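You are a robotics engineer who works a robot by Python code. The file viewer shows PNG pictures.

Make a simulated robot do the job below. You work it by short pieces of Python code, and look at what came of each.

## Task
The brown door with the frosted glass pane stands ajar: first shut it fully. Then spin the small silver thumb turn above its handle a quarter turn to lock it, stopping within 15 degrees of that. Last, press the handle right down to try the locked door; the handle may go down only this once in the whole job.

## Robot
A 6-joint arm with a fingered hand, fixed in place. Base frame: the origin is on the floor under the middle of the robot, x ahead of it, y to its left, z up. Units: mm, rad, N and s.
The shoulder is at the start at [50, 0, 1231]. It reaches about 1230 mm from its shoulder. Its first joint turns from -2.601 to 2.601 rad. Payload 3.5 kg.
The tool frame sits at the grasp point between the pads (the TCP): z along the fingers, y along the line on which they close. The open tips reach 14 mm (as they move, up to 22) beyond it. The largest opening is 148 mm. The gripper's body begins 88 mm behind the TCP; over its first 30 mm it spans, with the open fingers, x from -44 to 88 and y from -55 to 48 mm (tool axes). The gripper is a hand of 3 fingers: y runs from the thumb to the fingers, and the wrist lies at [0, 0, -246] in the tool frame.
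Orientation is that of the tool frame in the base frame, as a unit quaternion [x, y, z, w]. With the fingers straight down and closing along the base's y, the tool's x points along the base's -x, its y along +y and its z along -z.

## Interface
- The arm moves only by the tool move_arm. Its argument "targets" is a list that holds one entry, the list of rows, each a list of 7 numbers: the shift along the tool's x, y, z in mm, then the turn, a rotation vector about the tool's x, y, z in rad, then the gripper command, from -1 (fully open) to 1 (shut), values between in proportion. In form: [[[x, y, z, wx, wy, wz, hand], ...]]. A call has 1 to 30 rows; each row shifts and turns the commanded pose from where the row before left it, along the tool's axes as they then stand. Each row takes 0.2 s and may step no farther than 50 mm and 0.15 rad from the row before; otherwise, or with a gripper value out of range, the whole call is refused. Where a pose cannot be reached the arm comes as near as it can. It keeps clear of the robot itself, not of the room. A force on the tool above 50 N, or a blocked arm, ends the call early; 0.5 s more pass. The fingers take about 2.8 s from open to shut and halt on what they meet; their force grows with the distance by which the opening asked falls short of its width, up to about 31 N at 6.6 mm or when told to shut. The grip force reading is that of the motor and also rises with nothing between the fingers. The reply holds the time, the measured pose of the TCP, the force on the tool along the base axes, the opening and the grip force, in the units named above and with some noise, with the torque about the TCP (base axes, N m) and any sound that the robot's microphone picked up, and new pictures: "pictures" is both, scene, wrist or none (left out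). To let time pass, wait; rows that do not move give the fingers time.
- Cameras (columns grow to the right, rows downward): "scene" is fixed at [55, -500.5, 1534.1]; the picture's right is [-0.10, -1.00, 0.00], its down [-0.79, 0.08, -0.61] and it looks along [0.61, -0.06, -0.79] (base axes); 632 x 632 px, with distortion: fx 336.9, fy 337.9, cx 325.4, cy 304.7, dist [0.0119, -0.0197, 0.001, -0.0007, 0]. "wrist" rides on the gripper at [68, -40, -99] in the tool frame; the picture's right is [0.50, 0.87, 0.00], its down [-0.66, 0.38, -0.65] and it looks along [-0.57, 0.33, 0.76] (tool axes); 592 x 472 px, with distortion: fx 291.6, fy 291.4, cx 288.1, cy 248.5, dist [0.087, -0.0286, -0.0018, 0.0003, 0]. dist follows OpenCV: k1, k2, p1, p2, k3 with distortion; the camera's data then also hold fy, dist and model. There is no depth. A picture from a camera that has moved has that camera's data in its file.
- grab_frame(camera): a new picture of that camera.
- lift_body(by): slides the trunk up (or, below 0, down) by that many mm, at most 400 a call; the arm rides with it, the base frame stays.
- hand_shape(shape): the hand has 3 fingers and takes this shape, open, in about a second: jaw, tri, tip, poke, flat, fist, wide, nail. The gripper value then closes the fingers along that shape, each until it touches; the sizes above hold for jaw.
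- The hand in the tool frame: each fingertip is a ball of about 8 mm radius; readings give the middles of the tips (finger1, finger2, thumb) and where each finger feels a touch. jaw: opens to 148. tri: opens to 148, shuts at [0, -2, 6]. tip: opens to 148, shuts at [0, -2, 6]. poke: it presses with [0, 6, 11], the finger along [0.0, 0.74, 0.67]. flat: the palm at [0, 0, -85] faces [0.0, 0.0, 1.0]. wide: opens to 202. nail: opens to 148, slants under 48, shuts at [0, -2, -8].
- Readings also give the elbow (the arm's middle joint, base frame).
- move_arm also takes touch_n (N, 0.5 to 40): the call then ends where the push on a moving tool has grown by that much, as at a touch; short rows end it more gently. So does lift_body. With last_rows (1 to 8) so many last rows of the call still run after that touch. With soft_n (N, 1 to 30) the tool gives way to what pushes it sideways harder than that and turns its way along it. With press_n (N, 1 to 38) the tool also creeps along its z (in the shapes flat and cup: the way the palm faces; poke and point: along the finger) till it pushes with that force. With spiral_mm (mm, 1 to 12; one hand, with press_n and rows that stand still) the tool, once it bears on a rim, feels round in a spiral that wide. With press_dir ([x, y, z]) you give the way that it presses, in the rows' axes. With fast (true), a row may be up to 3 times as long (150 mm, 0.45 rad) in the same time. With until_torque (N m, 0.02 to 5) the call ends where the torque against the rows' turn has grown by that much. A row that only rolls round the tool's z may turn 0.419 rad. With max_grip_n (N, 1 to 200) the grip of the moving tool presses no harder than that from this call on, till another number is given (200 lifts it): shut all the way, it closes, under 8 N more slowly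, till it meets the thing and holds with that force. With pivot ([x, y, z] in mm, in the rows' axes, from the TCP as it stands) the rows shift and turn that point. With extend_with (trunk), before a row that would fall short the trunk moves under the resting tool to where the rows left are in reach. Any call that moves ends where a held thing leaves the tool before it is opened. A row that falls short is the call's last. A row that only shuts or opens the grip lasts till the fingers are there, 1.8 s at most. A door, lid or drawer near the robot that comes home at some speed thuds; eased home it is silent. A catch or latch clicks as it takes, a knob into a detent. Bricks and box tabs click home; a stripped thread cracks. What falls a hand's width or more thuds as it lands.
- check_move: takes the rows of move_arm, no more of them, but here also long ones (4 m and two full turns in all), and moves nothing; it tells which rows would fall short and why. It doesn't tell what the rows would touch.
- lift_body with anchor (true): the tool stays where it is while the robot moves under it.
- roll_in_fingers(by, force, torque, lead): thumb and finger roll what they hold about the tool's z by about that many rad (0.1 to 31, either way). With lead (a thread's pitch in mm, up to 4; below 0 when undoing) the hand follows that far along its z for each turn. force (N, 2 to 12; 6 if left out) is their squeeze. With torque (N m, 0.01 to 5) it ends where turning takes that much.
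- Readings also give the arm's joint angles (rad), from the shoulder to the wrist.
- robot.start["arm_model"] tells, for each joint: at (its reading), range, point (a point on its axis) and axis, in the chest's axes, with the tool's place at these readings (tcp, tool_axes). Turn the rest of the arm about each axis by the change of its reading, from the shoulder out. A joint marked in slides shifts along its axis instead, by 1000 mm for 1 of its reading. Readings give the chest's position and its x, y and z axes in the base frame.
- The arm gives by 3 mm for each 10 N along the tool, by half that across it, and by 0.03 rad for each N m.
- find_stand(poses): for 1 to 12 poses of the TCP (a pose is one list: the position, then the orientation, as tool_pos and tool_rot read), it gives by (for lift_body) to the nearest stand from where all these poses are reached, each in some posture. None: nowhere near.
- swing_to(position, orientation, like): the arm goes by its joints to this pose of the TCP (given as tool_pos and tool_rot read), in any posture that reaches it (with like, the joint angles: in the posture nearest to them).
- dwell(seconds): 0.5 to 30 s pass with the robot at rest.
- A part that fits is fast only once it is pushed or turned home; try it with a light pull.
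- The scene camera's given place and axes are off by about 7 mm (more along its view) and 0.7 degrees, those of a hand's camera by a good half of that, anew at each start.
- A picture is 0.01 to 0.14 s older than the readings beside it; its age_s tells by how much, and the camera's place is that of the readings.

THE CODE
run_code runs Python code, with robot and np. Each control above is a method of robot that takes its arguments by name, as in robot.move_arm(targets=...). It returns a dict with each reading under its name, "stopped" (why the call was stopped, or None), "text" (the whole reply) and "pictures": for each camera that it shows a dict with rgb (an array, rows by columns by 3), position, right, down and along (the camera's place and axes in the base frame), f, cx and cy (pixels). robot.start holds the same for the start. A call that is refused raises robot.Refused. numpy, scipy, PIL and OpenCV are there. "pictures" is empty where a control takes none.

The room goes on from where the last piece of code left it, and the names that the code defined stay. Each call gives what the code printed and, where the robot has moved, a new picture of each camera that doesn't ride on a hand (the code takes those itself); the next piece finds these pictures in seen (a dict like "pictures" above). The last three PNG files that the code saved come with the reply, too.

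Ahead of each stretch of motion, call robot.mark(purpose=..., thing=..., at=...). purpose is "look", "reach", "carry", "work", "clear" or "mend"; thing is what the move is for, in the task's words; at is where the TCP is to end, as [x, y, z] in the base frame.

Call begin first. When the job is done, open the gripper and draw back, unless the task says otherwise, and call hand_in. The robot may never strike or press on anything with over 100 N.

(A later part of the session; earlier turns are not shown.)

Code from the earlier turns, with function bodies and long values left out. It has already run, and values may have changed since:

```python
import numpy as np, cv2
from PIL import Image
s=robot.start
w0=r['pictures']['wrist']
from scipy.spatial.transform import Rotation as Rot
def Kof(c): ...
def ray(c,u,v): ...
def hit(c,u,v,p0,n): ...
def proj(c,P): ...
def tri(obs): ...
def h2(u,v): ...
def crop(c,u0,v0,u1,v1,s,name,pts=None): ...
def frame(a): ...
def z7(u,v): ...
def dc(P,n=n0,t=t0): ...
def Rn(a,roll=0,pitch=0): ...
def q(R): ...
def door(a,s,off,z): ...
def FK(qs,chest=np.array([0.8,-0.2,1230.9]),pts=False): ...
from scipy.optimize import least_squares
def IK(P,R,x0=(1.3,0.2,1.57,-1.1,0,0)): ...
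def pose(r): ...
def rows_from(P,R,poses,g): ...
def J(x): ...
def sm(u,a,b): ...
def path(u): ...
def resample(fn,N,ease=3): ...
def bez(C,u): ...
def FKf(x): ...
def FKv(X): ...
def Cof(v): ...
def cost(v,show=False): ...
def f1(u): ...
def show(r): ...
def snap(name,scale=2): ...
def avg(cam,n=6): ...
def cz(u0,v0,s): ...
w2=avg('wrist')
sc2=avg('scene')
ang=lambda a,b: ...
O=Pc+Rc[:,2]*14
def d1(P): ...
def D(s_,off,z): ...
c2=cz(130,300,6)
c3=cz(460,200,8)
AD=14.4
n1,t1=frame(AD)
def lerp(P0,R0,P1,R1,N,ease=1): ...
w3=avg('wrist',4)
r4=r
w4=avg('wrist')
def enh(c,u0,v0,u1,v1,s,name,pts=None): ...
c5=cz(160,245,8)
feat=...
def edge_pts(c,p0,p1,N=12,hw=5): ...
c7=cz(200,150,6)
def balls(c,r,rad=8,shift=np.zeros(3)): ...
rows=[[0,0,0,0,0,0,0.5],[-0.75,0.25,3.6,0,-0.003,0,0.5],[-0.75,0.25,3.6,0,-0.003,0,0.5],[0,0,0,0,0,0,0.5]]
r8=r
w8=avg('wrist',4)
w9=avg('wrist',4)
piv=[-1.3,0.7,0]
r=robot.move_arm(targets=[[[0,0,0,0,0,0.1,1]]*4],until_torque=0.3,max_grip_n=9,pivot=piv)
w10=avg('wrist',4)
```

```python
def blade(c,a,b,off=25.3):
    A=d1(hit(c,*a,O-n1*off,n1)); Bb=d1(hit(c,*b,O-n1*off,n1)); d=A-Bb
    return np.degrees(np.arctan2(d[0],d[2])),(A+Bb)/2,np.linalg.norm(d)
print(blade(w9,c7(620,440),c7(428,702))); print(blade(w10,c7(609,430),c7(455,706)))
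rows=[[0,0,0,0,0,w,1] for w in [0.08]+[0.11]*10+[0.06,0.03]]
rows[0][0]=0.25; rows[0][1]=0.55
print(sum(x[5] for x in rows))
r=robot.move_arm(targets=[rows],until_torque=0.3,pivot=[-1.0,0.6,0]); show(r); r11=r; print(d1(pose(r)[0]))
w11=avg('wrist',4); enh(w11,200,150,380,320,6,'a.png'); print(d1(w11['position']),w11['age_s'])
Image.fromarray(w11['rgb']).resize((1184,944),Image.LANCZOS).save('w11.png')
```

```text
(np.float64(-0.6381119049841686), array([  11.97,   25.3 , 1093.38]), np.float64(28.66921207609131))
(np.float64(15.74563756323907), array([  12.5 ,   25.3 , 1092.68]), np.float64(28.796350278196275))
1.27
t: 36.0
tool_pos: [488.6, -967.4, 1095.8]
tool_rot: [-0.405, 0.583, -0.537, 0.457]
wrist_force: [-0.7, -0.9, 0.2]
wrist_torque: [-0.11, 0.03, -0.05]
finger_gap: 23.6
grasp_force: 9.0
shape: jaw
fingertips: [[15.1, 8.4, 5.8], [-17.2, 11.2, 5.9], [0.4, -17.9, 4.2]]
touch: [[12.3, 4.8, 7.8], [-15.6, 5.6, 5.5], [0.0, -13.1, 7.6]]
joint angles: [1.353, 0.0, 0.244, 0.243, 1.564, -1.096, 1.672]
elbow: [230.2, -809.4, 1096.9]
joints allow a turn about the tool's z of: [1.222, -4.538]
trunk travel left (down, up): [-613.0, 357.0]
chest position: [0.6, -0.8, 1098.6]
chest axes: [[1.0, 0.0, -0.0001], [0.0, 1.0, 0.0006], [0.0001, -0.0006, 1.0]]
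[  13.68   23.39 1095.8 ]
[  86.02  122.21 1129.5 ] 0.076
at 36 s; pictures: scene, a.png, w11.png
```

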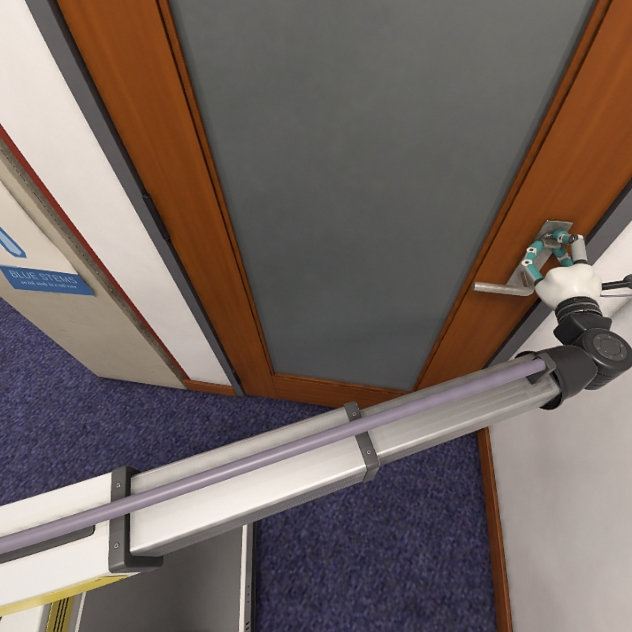

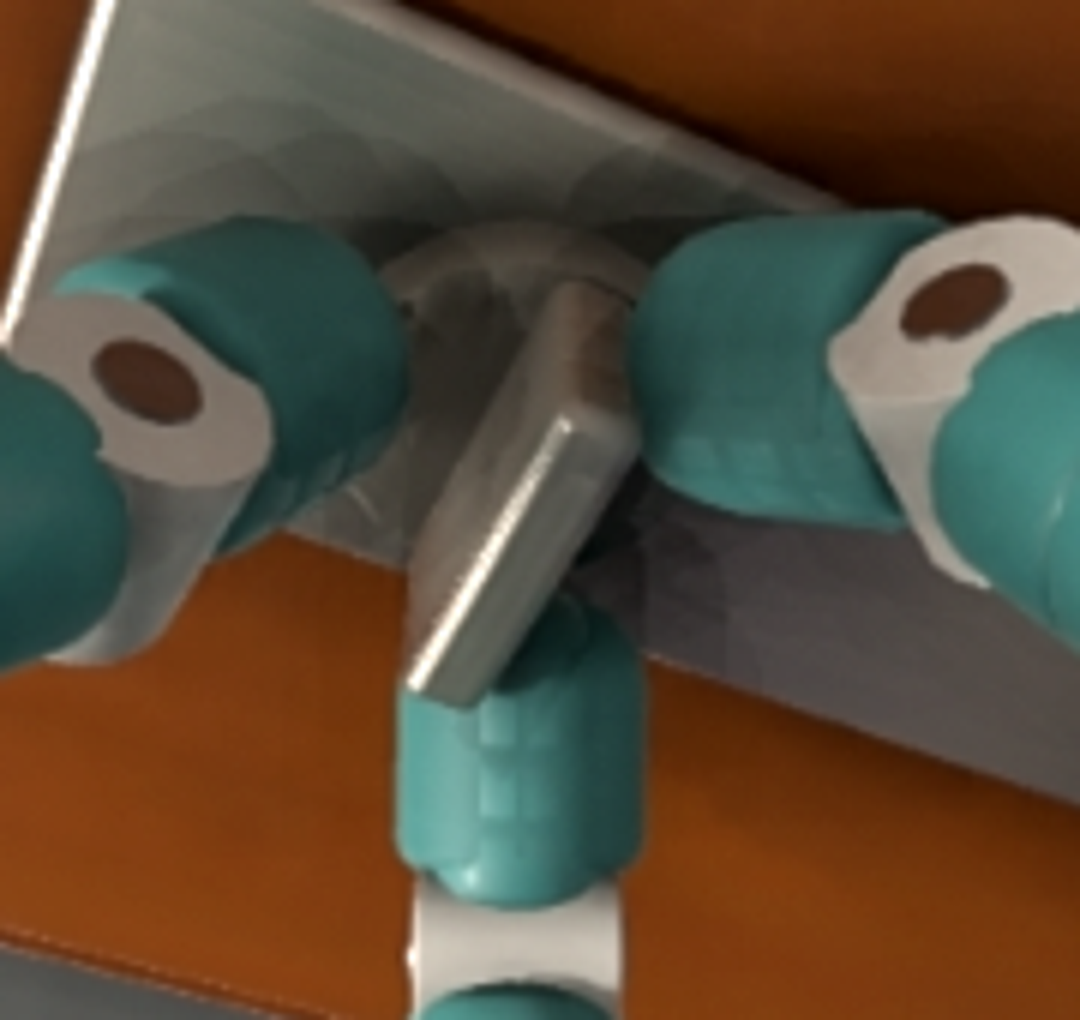

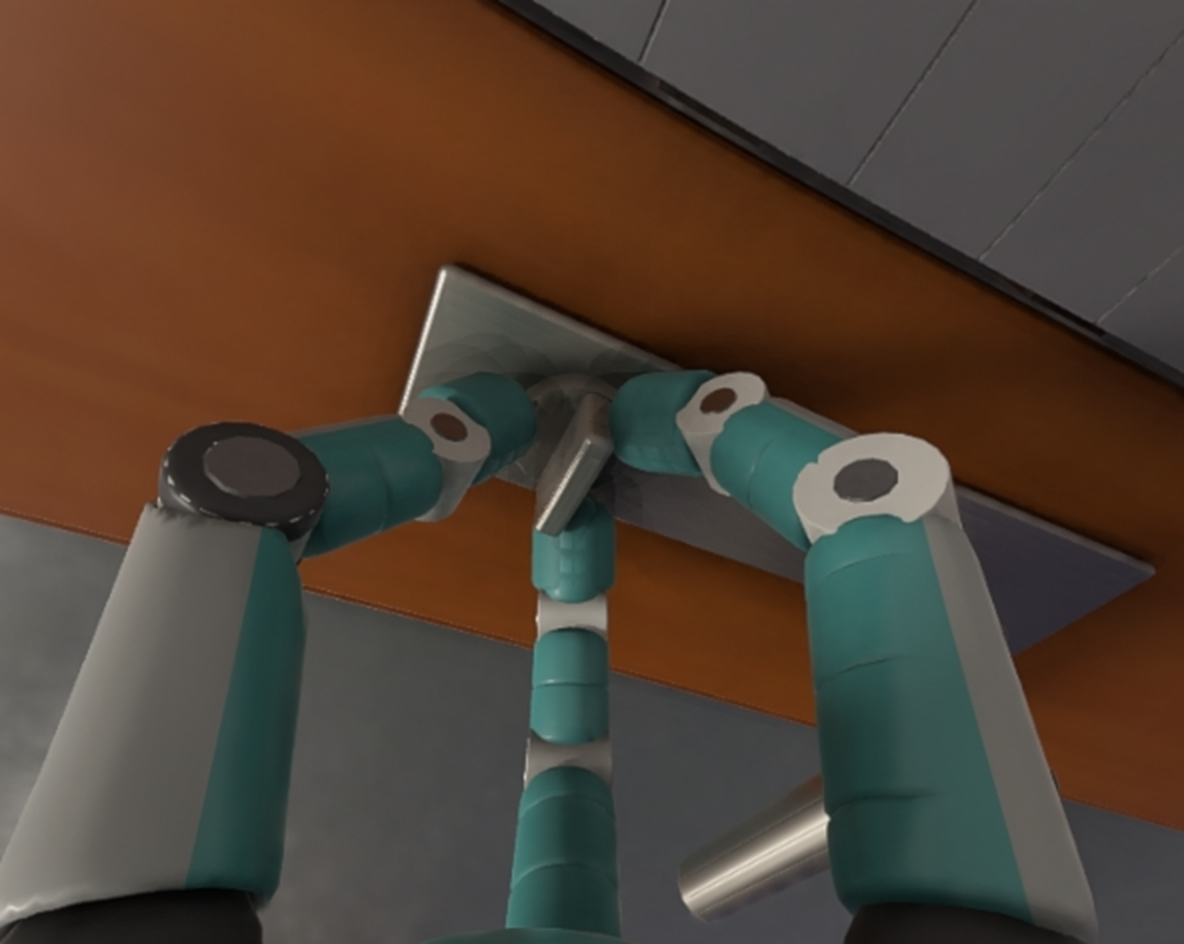

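```python
print(blade(w11,c7(605,425),c7(443,698)), blade(w11,c7(568,422),c7(410,688)))
for k in ('plTR',):
    P,e=tri(feat[k]+[(w11,*h2(446,267))]); print(k,d1(P),np.array(e).ravel())
enh(w11,320,360,440,472,8,'a.png'); enh(w4,0,230,280,370,4,'b.png')
Image.fromarray(w8['rgb']).resize((1184,944),Image.LANCZOS).save('w8.png')
```

```text
(np.float64(90.3076547701859), array([  12.08,   25.3 , 1095.97]), np.float64(28.104651352136045)) (np.float64(91.01087975699183), array([  11.67,   25.3 , 1098.52]), np.float64(27.35403384896803))
plTR [  35.25   -0.8  1133.88] [ 1.47  0.82  0.37 -1.51 -0.72 -1.29  2.06  2.46]
at 36 s; pictures: a.png, b.png, w8.png
```

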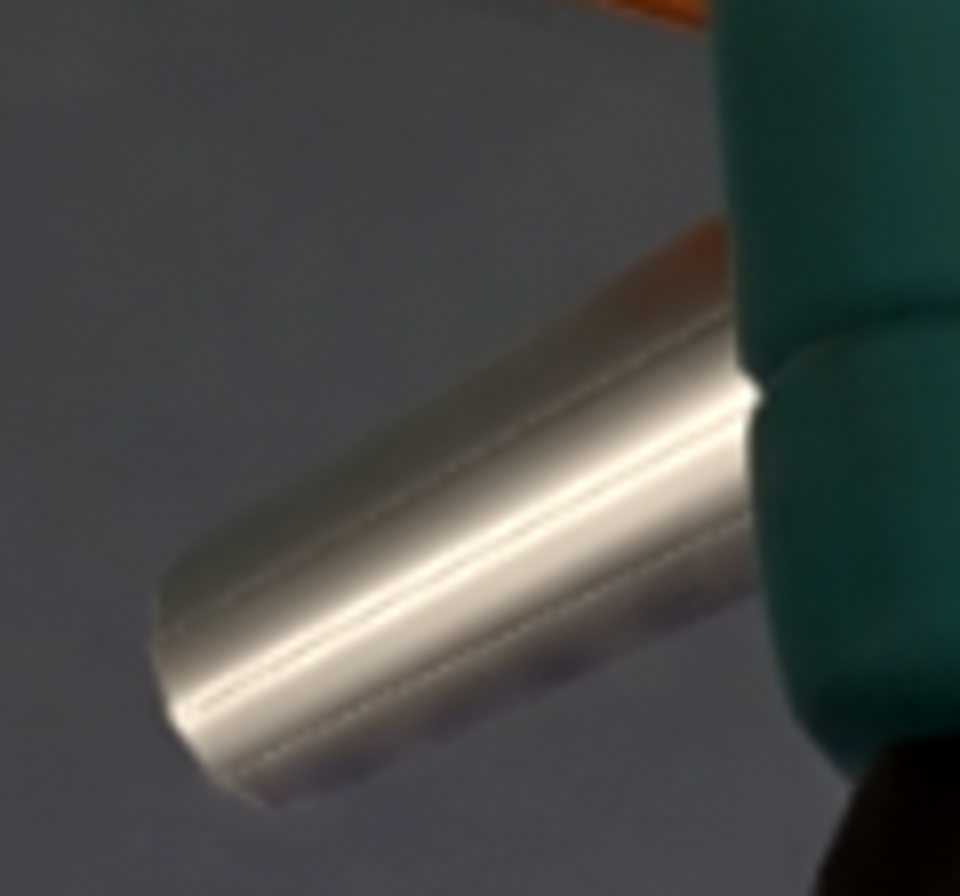

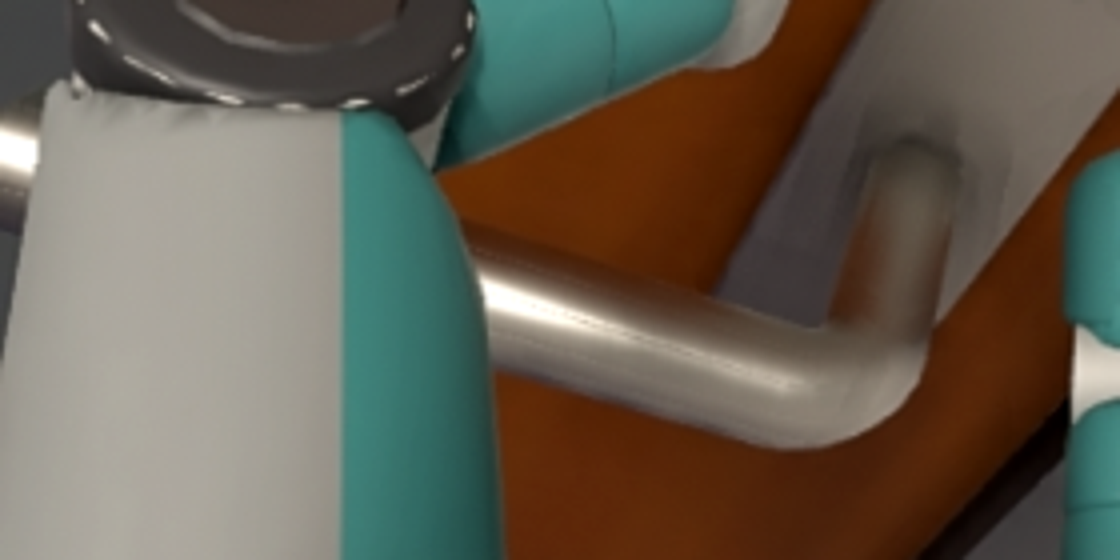

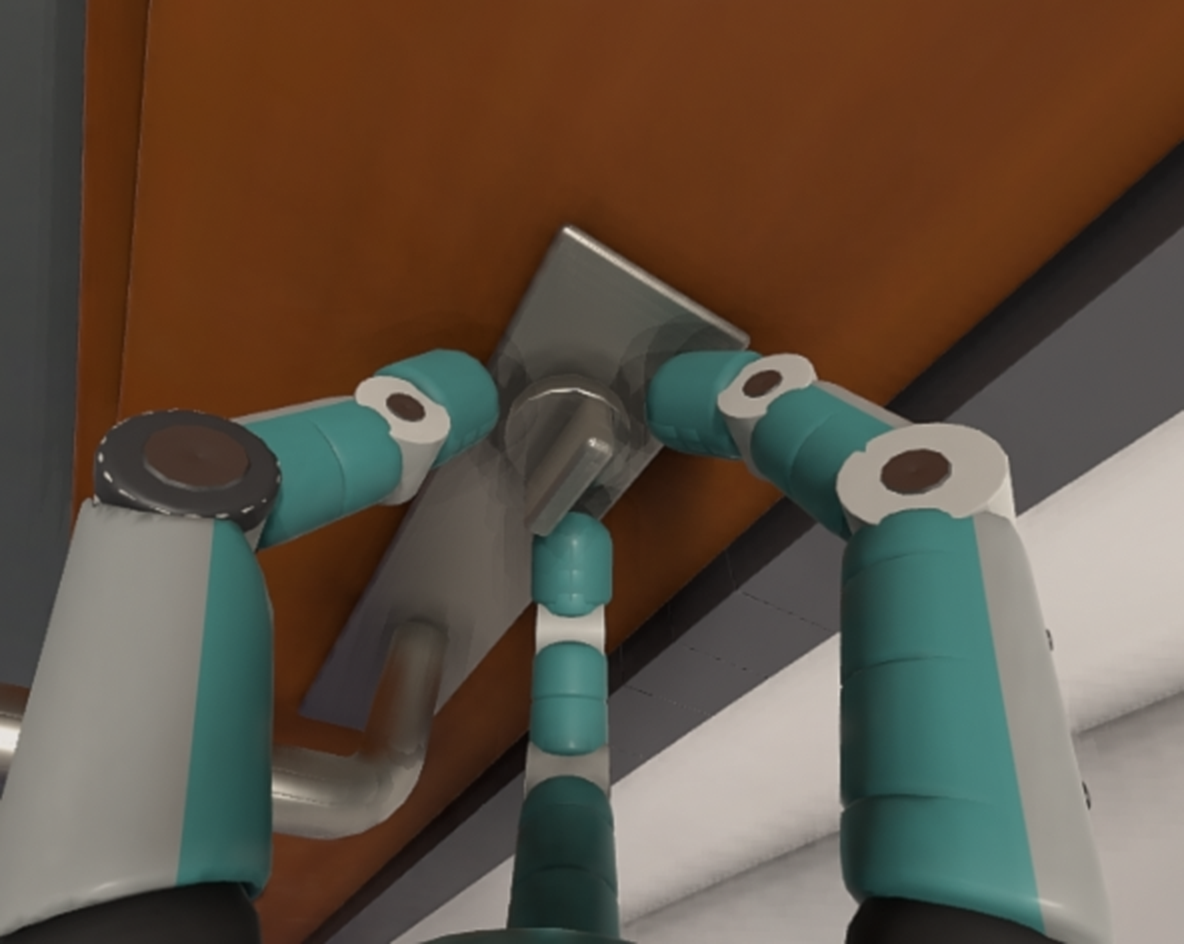

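```python
c8=cz(320,360,8); c9=cz(0,230,4)
def sil(c,uv,p0,d):  # distance of the ray from a line
    r_=ray(c,*uv); nn=np.cross(r_,d); nn/=np.linalg.norm(nn); return abs((np.array(c['position'])-p0)@nn)
obs=[(w11,c8(190,548)),(w11,c8(700,222)),(w11,c8(320,795)),(w11,c8(750,592)),
(w4,c9(480,225)),(w4,c9(760,315)),(w4,c9(505,375)),(w4,c9(750,440)),(w4,c9(10,107)),(w4,c9(10,228)),
(w8,h2(280,746)),(w8,h2(280,830)),(w8,h2(10,686)),(w8,h2(3,780)),(w3,h2(266,777)),(w3,h2(270,825))]
o=least_squares(lambda x:[sil(c,uv,D(0,x[0],x[1]),t1)-x[2] for c,uv in obs],[52,997,9]); print(o.x,o.fun)
lo,lz,lr=o.x
obs2=[(w4,c9(862,185)),(w4,c9(832,310)),(w4,c9(960,185)),(w4,c9(935,310)),(w3,c5(55,860)),(w3,c5(215,870)),(w8,h2(390,650)),(w8,h2(444,650)),(w2,c2(170,680)),(w2,c2(285,700))]
o=least_squares(lambda x:[sil(c,uv,D(x[0],0,lz),n1)-x[1] for c,uv in obs2],[10,9]); print(o.x,o.fun)
print('tip',d1(hit(w11,*c8(215,690),D(0,lo,0),n1)), d1(hit(sc2,*c3(108,692),D(0,lo,0),n1)), d1(hit(sc2,*c3(530,590),D(0,0,0),n1)))
```

```text
[ 52.74 990.75   8.99] [ 0.61  0.38  0.53  1.19  0.95  0.62  0.4   0.09 -2.39 -1.21 -0.71  0.6   0.29 -0.45  0.26 -1.17]
[11.19  9.09] [ 0.15 -0.74  0.67  0.5   2.06 -0.58 -1.65  0.81  0.14 -1.37]
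tip [-118.53   52.74  990.84] [-93.42  52.74 994.53] [ 22.75   0.   996.81]
at 36 s; pictures: none, as the robot has not moved
```

```python
def joint(c,r,uv,az,side):
    P,R=pose(r); e=np.array([np.cos(az),np.sin(az),0]); nn=np.array([-np.sin(az),np.cos(az),0])*side
    o_=R.T@(c['position']-P)+np.array([1.2,2.0,0]); d=R.T@ray(c,*uv)
    X=o_+d*((10-o_@nn)/(d@nn)); return np.array([X@e,X[2]])
for nm,c,r_,th,f in [('open',w0,s,[(104,276),(60,448)],[(1031,290),(1077,461)]),('52',w4,r4,[(367,393),(143,449)],[(800,368),(960,466)]),('37',w8,r8,[(405,407),(196,455)],[(763,384),(916,471)])]:
    print(nm,[joint(c,r_,h2(*p),-np.pi/2,1) for p in th],[joint(c,r_,h2(*p),np.pi/6,-1) for p in f])
```

```text
open [array([ 77.03, -15.71]), array([ 64.82, -46.8 ])] [array([ 77.48, -19.68]), array([ 66.57, -49.49])]
52 [array([ 43.07, -14.99]), array([ 60.69, -42.63])] [array([ 48.86, -12.06]), array([ 57.82, -43.67])]
37 [array([ 36.42, -13.59]), array([ 55.72, -40.42])] [array([ 43.66, -11.96]), array([ 54.61, -42.21])]
at 36 s; pictures: none, as the robot has not moved
```

```python
G=0.243; Qs,Qz,LO=12.3,991.5,53.0; LL=90
P11,R11=pose(r11); Wz=(P11-R11[:,2]*245.7)[2]; print('wrist z',Wz,'joint5',r11['joint angles'])
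Wz=1097.3
def lever_pose(th,Zw,by=-25.5,bz=-12,back=0):
    a=np.radians(th); Bp=D(Qs-LL*np.cos(a),LO+back,Qz-LL*np.sin(a)); p=0
    for _ in range(30):
        R=Rn(AD,90-th,p); P=Bp-R@np.array([0,by,bz]); p+=np.degrees((Zw-(P-R[:,2]*245.7)[2])/245.7)
    return P,R,p
Zlow=945.3
Pe,Re,pe=lever_pose(0,Zlow,by=-9,back=55); print(d1(Pe),pe)
for th in (0,15,30,45,55): 
    P_,R_,p_=lever_pose(th,Zlow); print(th,d1(P_),p_)
Pt=Pe+np.array([0,0,Wz-Zlow])
# curved way: first straight back off the blade, then left
N=10; w=np.array([.4,.8,1,1,1,1,1,1,.7,.35]); us_=np.cumsum(w)/w.sum(); a=d1(P11); b=d1(Pt); poses=[]
for u in us_:
    k=sm(u,0.12,1.0); kb=1-(1-u)**1.6
    p_=pe*k; R=Rn(AD+0.4*(1-k),95.8-5.8*k,p_+0.35*(1-k)); z=Wz+245.7*R[2,2]
    poses.append((D(a[0]+(b[0]-a[0])*k,a[1]+(b[1]-a[1])*kb,z),R))
P0=P11.copy(); R0=Rn(AD+0.4,95.8,0.35); P0[2]=Wz+245.7*R0[2,2]; print(Rot.from_matrix(R11.T@R0).as_rotvec()*57.3,P0-P11)
rows=[[0,0,0,0,0,0,G]]+rows_from(P0,R0,poses,G); print(np.array(rows)); print(robot.check_move(targets=[rows])['text'])
```

```text
wrist z 1097.4433469312737 joint5 [1.353, 0.0, 0.244, 0.243, 1.564, -1.096, 1.672]
[-77.7   94.72 984.53] -9.187889059617202
0 [-77.7   38.78 967.17] -5.1065511179912635
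15 [-68.03  41.18 943.49] 0.4227109359491267
30 [-52.89  43.01 923.44] 5.105277804198743
45 [-33.31  43.86 908.22] 8.678848277675266
55 [-18.43  43.82 901.24] 10.331563664418123
[ 0.03 -0.02  0.19] [ 0.  0. -0.]
[[  0.     0.     0.     0.     0.     0.     0.24]
 [  0.04   0.03  -5.45   0.     0.     0.     0.24]
 [ -0.16  -0.02 -10.41   0.    -0.    -0.     0.24]
 [ -6.72  -2.19 -12.1    0.01  -0.    -0.01   0.24]
 [-13.92  -4.82 -10.95   0.02  -0.    -0.01   0.24]
 [-18.08  -6.74  -9.52   0.03  -0.    -0.02   0.24]
 [-19.21  -7.75  -7.87   0.03  -0.    -0.02   0.24]
 [-17.38  -7.57  -6.11   0.03  -0.    -0.02   0.24]
 [-12.67  -5.92  -4.32   0.02  -0.    -0.01   0.24]
 [ -4.58  -2.3   -1.85   0.01  -0.    -0.01   0.24]
 [ -0.62  -0.34  -0.41   0.    -0.    -0.     0.24]]
every row is in reach
fingertips at the last pose, as now bent (base frame): [[444.0, -878.0, 1128.0], [453.0, -846.0, 1126.0], [443.0, -862.0, 1154.0]]
at 36 s; pictures: scene
```

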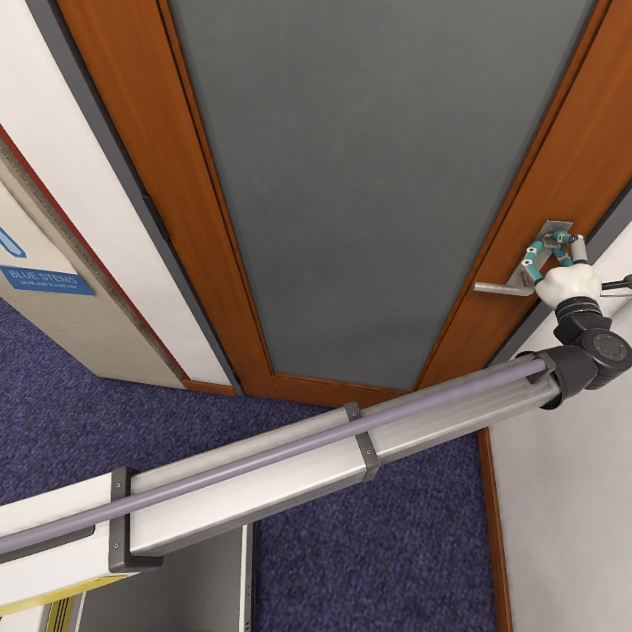

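```python
robot.mark(purpose='clear',thing='thumb turn',at=[float(v) for v in Pt])
r=robot.move_arm(targets=[rows]); show(r); r12=r; print(d1(pose(r)[0]))
w12=avg('wrist',4); Image.fromarray(w12['rgb']).resize((1184,944),Image.LANCZOS).save('w12.png')
assert r['stopped'] is None and d1(pose(r)[0])[1]>88
robot.mark(purpose='reach',thing='door handle',at=[float(v) for v in Pe])
r=robot.lift_body(by=-152); show(r); r13=r; print(d1(pose(r)[0]))
w13=avg('wrist',4); Image.fromarray(w13['rgb']).resize((1184,944),Image.LANCZOS).save('w13.png')
```

```text
t: 39.9
tool_pos: [441.1, -861.4, 1136.4]
tool_rot: [0.399, -0.512, 0.6, -0.467]
wrist_force: [-0.1, 0.6, 0.1]
wrist_torque: [0.0, -0.02, -0.01]
finger_gap: 56.8
grasp_force: 0.0
shape: jaw
fingertips: [[30.6, 17.5, 5.8], [-31.2, 18.5, 6.4], [0.2, -35.7, 5.4]]
joint angles: [1.379, 0.0, 0.188, 0.187, 1.745, -1.138, 1.497]
elbow: [188.0, -703.0, 1095.6]
joints allow a turn about the tool's z of: [0.0, 0.0]
trunk travel left (down, up): [-613.0, 357.0]
chest position: [0.5, -0.3, 1098.6]
chest axes: [[1.0, 0.0, 0.0], [0.0, 1.0, 0.0001], [0.0, -0.0001, 1.0]]
[ -77.18   95.76 1136.4 ]
t: 42.1
tool_pos: [441.3, -861.8, 985.9]
tool_rot: [0.399, -0.512, 0.6, -0.467]
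wrist_force: [0.2, 1.3, 0.2]
wrist_torque: [0.0, 0.01, -0.02]
finger_gap: 56.8
grasp_force: 0.1
shape: jaw
fingertips: [[30.6, 17.5, 5.8], [-31.2, 18.5, 6.4], [0.2, -35.7, 5.4]]
joint angles: [1.379, 0.0, 0.19, 0.188, 1.745, -1.138, 1.497]
elbow: [185.8, -706.9, 946.2]
trunk travel left (down, up): [-461.0, 509.0]
chest position: [-0.3, -1.1, 947.6]
chest axes: [[1.0, 0.0, 0.0], [0.0, 1.0, 0.0001], [0.0, -0.0001, 1.0]]
[-76.84  95.47 985.9 ]
at 42 s; pictures: scene, w12.png, w13.png
```

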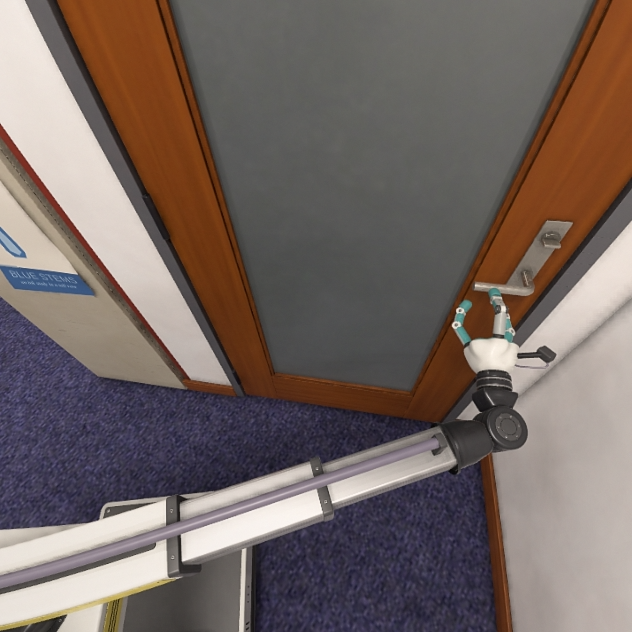

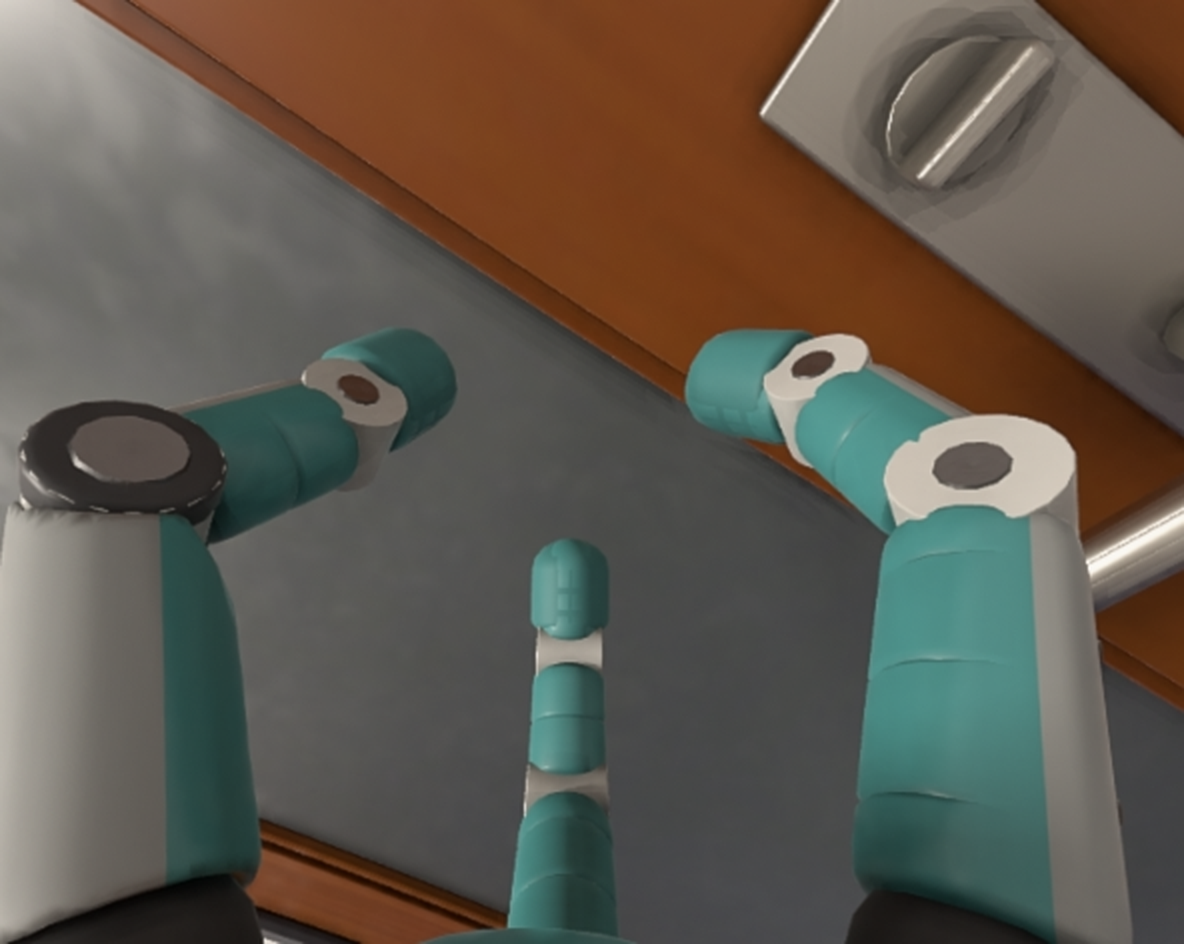

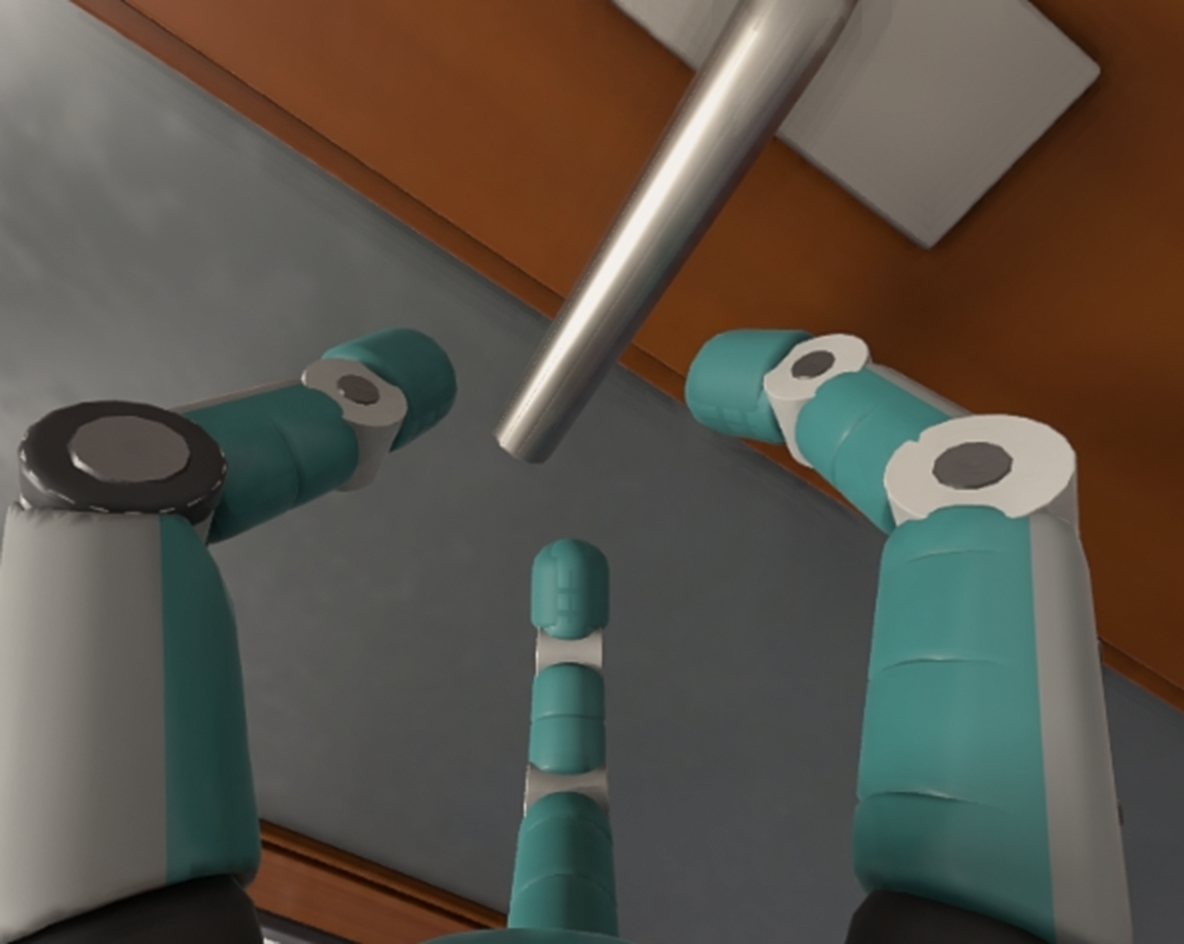

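```python
print('blade',blade(w12,h2(1040,52),h2(928,182)))
def corr(c,r_):
    c=dict(c); c['position']=np.array(c['position'])+2.3*np.array(c['right']); return c
obsN=[]
for p0,p1 in [((505,420),(730,20)),((552,452),(835,35))]:
    for uv in edge_pts(w13,h2(*p0),h2(*p1),6,5): obsN.append((w13,uv))
obsN+=[(w12,h2(1090,538)),(w12,h2(1180,482)),(w12,h2(1100,608)),(w12,h2(1180,563))]
allobs=[(corr(c,0),uv) for c,uv in obs+obsN]
o=least_squares(lambda x:[sil(c,uv,D(0,x[0],x[1]),t1)-x[2] for c,uv in allobs],[52,992,9],loss='soft_l1'); print(o.x,o.fun)
lo,lz,lr=o.x
P_,e=tri([(corr(w13,0),*h2(520,447)),(corr(w11,0),*c8(222,690))]); print('tip',d1(P_),e, d1(hit(corr(w13,0),*h2(520,447),D(0,lo,0),n1)))
for nm,uv in [('plBL',(929,247)),('plBR',(1100,70))]: print(nm,d1(hit(corr(w13,0),*h2(*uv),O,n1)))
print('tt',blade(corr(w12,0),h2(1040,52),h2(928,182)))
```

```text
blade (np.float64(88.99430244251673), array([  12.82,   25.3 , 1093.04]), np.float64(27.290006315060563))
[ 52.67 990.28   8.63] [ 0.08 -0.15  1.6   2.26  2.23  1.89 -0.02 -0.33 -1.14 -1.64  0.24  0.52  1.25 -0.54  1.18 -1.29 -0.79 -0.77 -0.86 -0.79  2.17  1.87 -0.86 -0.78
 -0.28 -0.08  0.1  -0.11 -3.48 -2.93  2.13  1.45]
tip [-106.86   55.21  993.03] [array([-3.32,  0.82]), array([ 2.64, -1.49])] [-106.89   52.67  991.4 ]
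plBL [ -9.87   0.   915.71]
plBR [ 37.03   0.   915.23]
tt (np.float64(88.99430244251673), array([  13.92,   25.3 , 1091.2 ]), np.float64(27.239459059144718))
at 42 s; pictures: none, as the robot has not moved
```

```python
P13,R13=pose(r13); Zlow=946.5; Qz=991.0; LO=52.7
P0,R0,_=lever_pose(0,Zlow,by=-9,back=55); P0=P13.copy(); R0=Rn(AD,90,pe); P0[2]=Zlow+245.7*R0[2,2]; print(P0-P13,Rot.from_matrix(R13.T@R0).as_rotvec()*57.3)
seq=[(-9,48),(-9,39),(-9,30),(-9,21),(-9.5,13),(-11,6),(-14,2),(-18,0),(-22,0),(-25.5,0),(-29,0),(-32,0)]
poses=[lever_pose(0,Zlow,by=b,back=k)[:2] for b,k in seq]
rows=rows_from(P0,R0,poses,G); print(robot.check_move(targets=[rows])['text'])
robot.mark(purpose='reach',thing='door handle',at=[float(v) for v in poses[-3][0]])
r=robot.move_arm(targets=[rows],touch_n=2.5,max_grip_n=200); show(r); r14=r; P14,R14=pose(r); print(d1(P14), R14.T@(D(Qs-LL,LO,Qz)-P14))
w14=avg('wrist',4); Image.fromarray(w14['rgb']).resize((1184,944),Image.LANCZOS).save('w14.png')
sc14=avg('scene',3); crop(sc14,440,200,600,380,6,'b.png')
```

```text
[ 0.    0.   -0.17] [ 0.16  0.22 -0.  ]
every row is in reach
fingertips at the last pose, as now bent (base frame): [[495.0, -906.0, 941.0], [511.0, -846.0, 941.0], [500.0, -875.0, 995.0]]
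t: 45.7
tool_pos: [497.1, -874.4, 968.5]
tool_rot: [0.415, -0.531, 0.582, -0.454]
wrist_force: [0.1, 0.0, 2.8]
wrist_torque: [-0.01, 0.04, -0.03]
finger_gap: 56.6
grasp_force: 0.0
shape: jaw
fingertips: [[30.6, 17.5, 5.8], [-31.2, 18.5, 6.4], [0.4, -37.6, 5.2]]
touch: [-, -, [-0.6, -39.2, -13.9]]
joint angles: [1.319, 0.0, 0.201, 0.199, 1.674, -1.077, 1.52]
elbow: [234.9, -719.7, 941.0]
joints allow a turn about the tool's z of: [1.396, -4.538]
trunk travel left (down, up): [-460.0, 510.0]
chest position: [0.4, -0.1, 944.5]
chest axes: [[1.0, -0.0001, 0.0002], [0.0001, 1.0, -0.0002], [-0.0002, 0.0002, 1.0]]
stopped in row 11: the force on the tool changed by as much as was asked; the commanded pose now lies on the row's line, as far along as the tool got
[-78.52  38.29 968.5 ] [  0.75 -23.71 -12.32]
at 46 s; pictures: scene, w14.png, b.png
```

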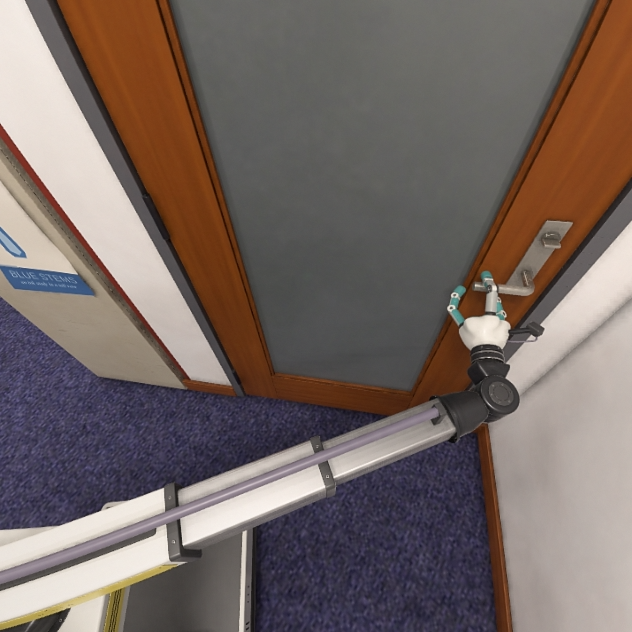

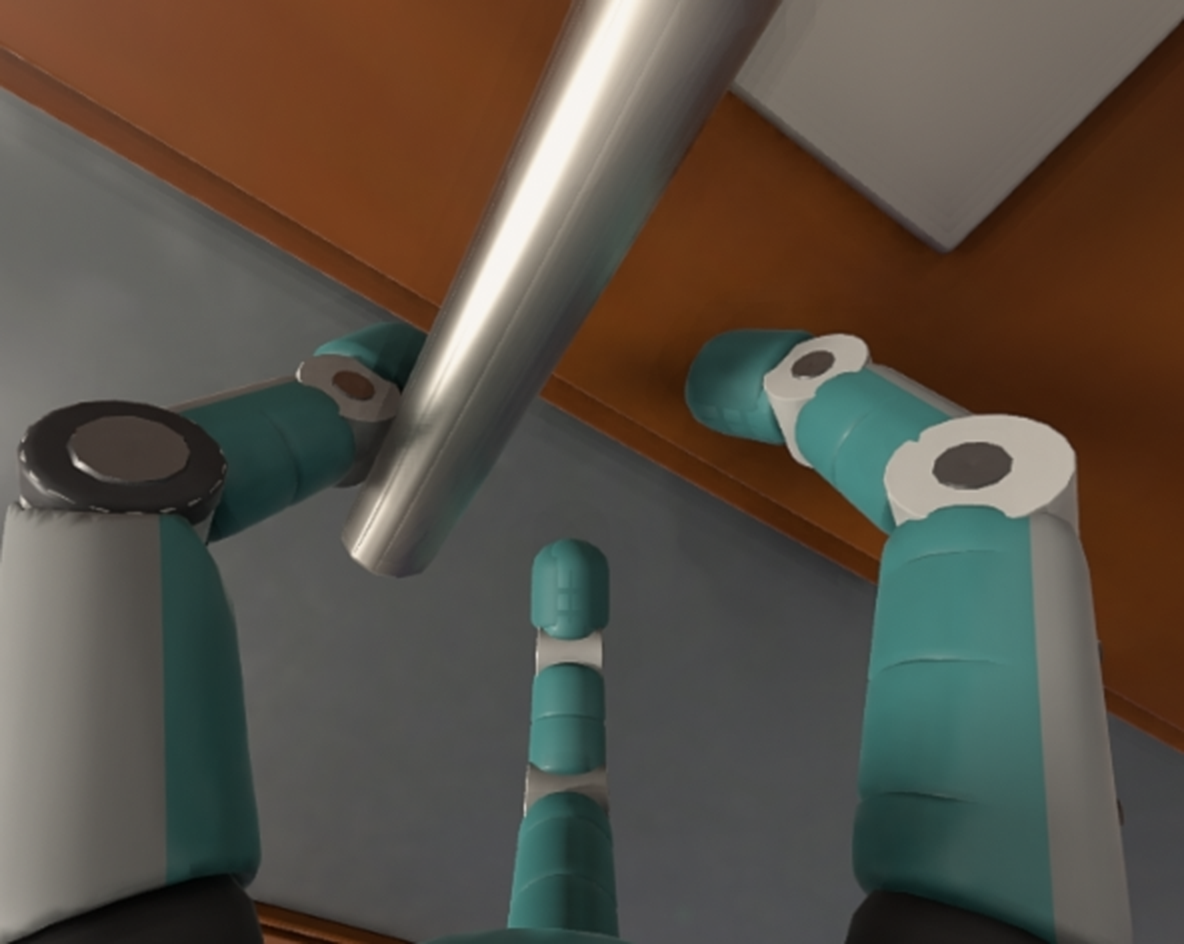

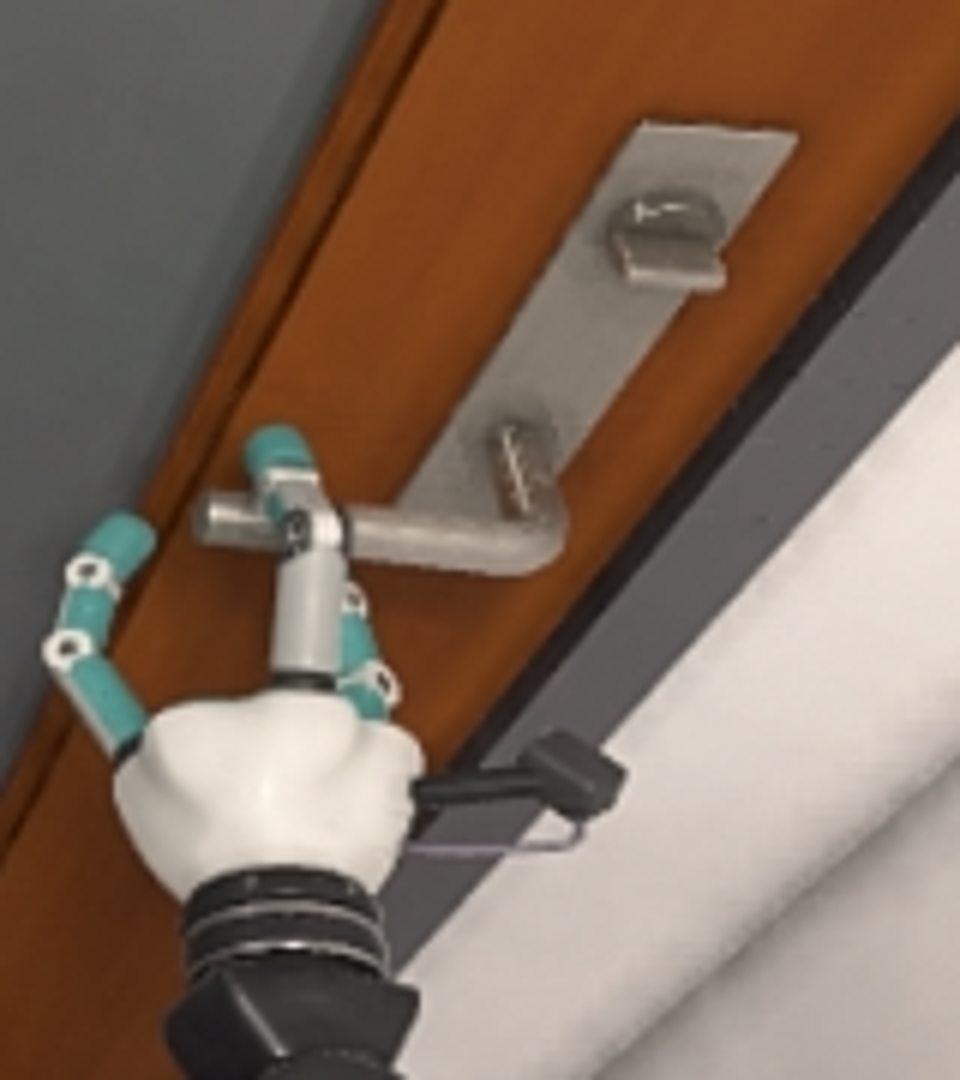

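```python
Zlow=(P14-R14[:,2]*245.7)[2]; print(Zlow)
BY=-24.0
def lp(th): return lever_pose(th,Zlow,by=BY,bz=-12.3)[:2]
P0,R0=lp(0); print(P0-P14,Rot.from_matrix(R14.T@R0).as_rotvec()*57.3)
ths=[2,5,8,11,14,17,20,23,25]
G2=0.40
rows=rows_from(P0,R0,[lp(t) for t in ths],list(np.linspace(G,G2,len(ths)+1)[1:])); print(robot.check_move(targets=[rows])['text'])
robot.mark(purpose='work',thing='door handle',at=[float(v) for v in lp(45)[0]])
r=robot.move_arm(targets=[rows],touch_n=20); show(r); r15=r; P15,R15=pose(r); print(d1(P15),d1(lp(25)[0]),'F tool',R15.T@np.array(r['wrist_force']))
w15=avg('wrist',4); Image.fromarray(w15['rgb']).resize((1184,944),Image.LANCZOS).save('w15.png')
sc15=avg('scene',3); crop(sc15,440,200,600,380,6,'b.png')
```

```text
946.2045964769686
[-0.22 -0.79 -0.3 ] [-0.07  0.36  0.02]
every row is in reach
fingertips at the last pose, as now bent (base frame): [[486.0, -927.0, 927.0], [498.0, -872.0, 900.0], [501.0, -877.0, 964.0]]
t: 48.0
tool_pos: [491.6, -890.0, 929.5]
tool_rot: [0.561, -0.466, 0.618, -0.294]
wrist_force: [2.7, 0.9, 8.0]
wrist_torque: [0.09, 0.15, -0.05]
finger_gap: 78.8
grasp_force: 0.1
shape: jaw
fingertips: [[26.5, 15.4, 6.4], [-25.3, 15.5, 6.3], [0.3, -39.2, 7.5]]
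touch: [-, -, [-0.5, -43.2, -15.9]]
joint angles: [1.33, 0.0, 0.208, 0.206, 1.499, -1.082, 1.171]
elbow: [231.0, -735.1, 945.8]
joints allow a turn about the tool's z of: [1.745, -4.014]
trunk travel left (down, up): [-460.0, 510.0]
chest position: [0.5, 0.3, 944.5]
chest axes: [[1.0, 0.0002, 0.0001], [-0.0002, 1.0, -0.0007], [-0.0001, 0.0007, 1.0]]
[-62.04  39.74 929.5 ] [-59.12  41.82 930.47] F tool [ 2.02 -8.03  1.88]
at 49 s; pictures: scene, w15.png, b.png
```

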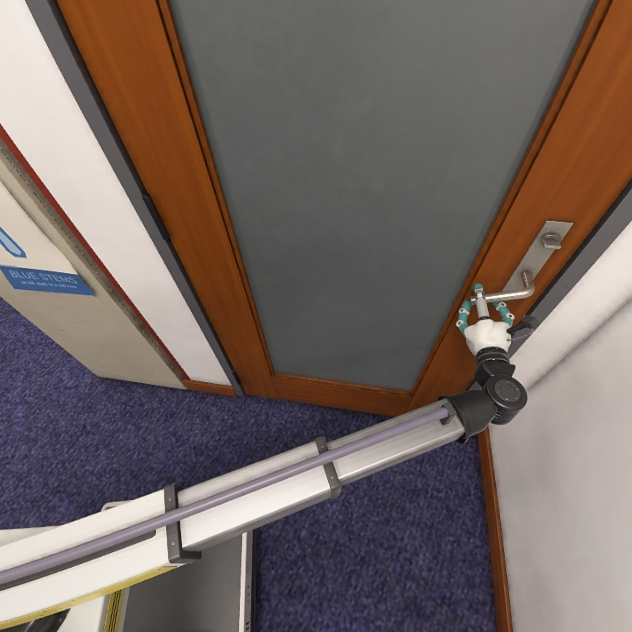

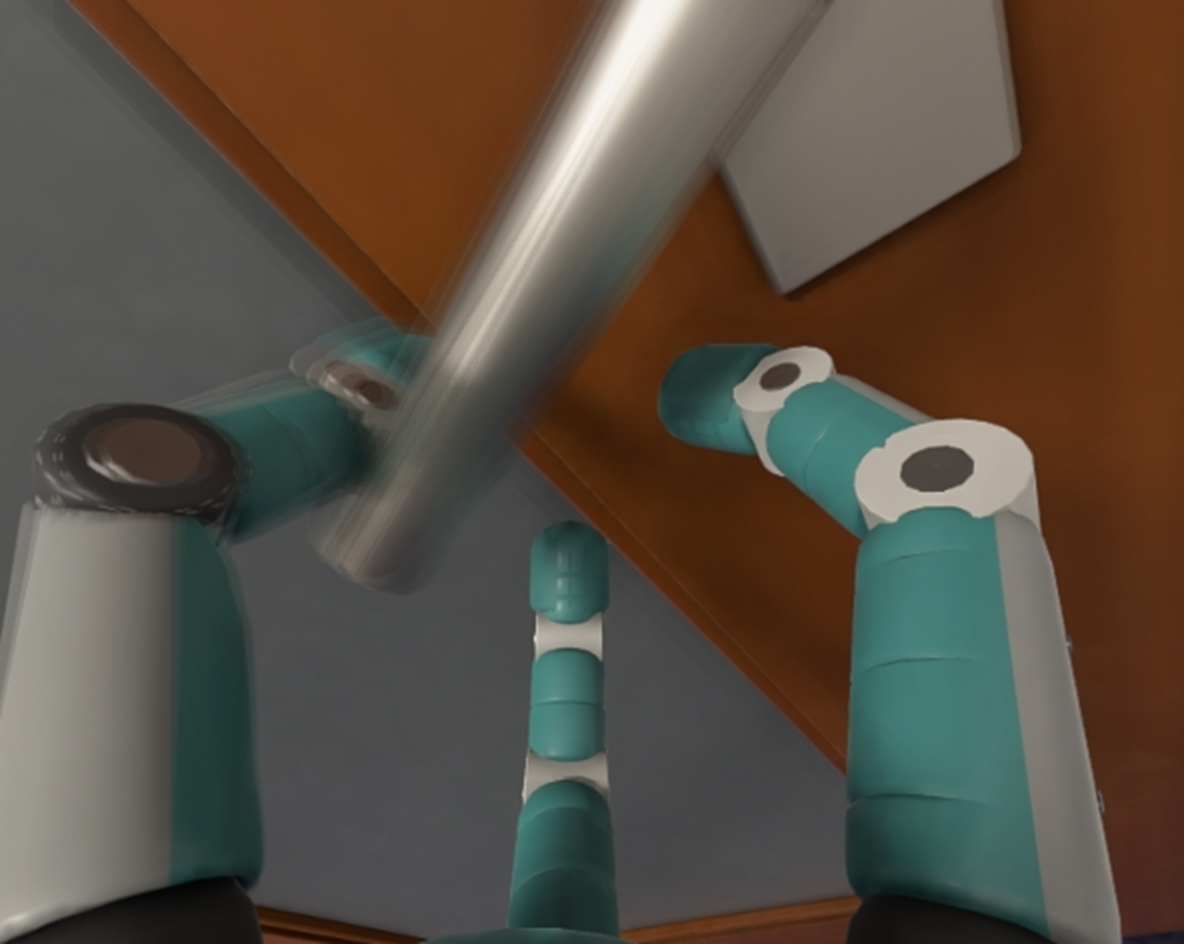

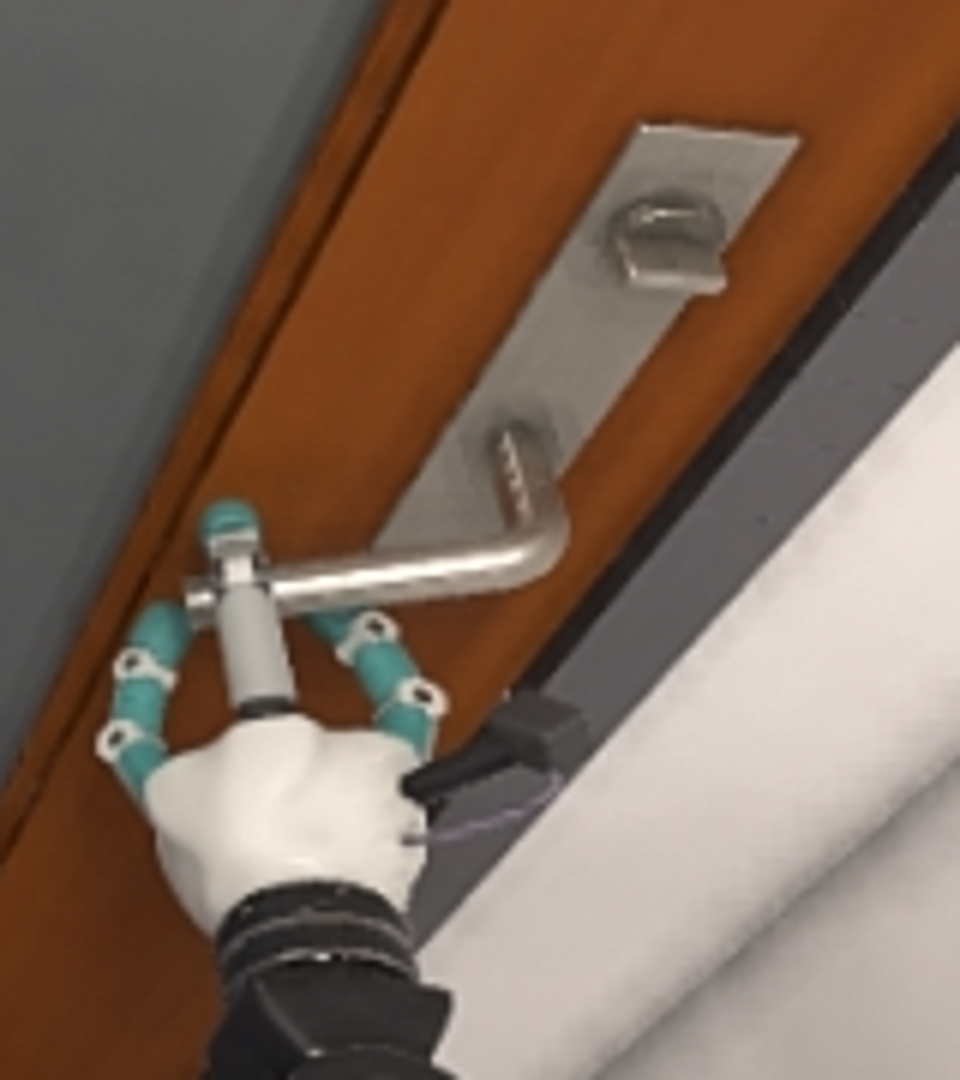

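```python
w15=avg('wrist',3); Image.fromarray(w15['rgb']).resize((1184,944),Image.LANCZOS).save('w15.png')
sc15=avg('scene',3)
c10=cz(440,200,6)
def lev_overlay(sc,name,angs=(0,20,30,40,50)):
    # scene camera is registered on the lever at rest
    off=np.array(c10(205,518))-proj(sc14,D(Qs-119,LO,Qz))[0]; pts=[]
    for a in angs:
        a=np.radians(a); pts+=list(proj(sc,np.array([D(Qs-l*np.cos(a),LO,Qz-l*np.sin(a)) for l in (0,40,80,119)]))+off)
    crop(sc,440,240,560,360,8,name,pts)
lev_overlay(sc15,'b.png')
```

```text
at 49 s; pictures: w15.png, b.png
```

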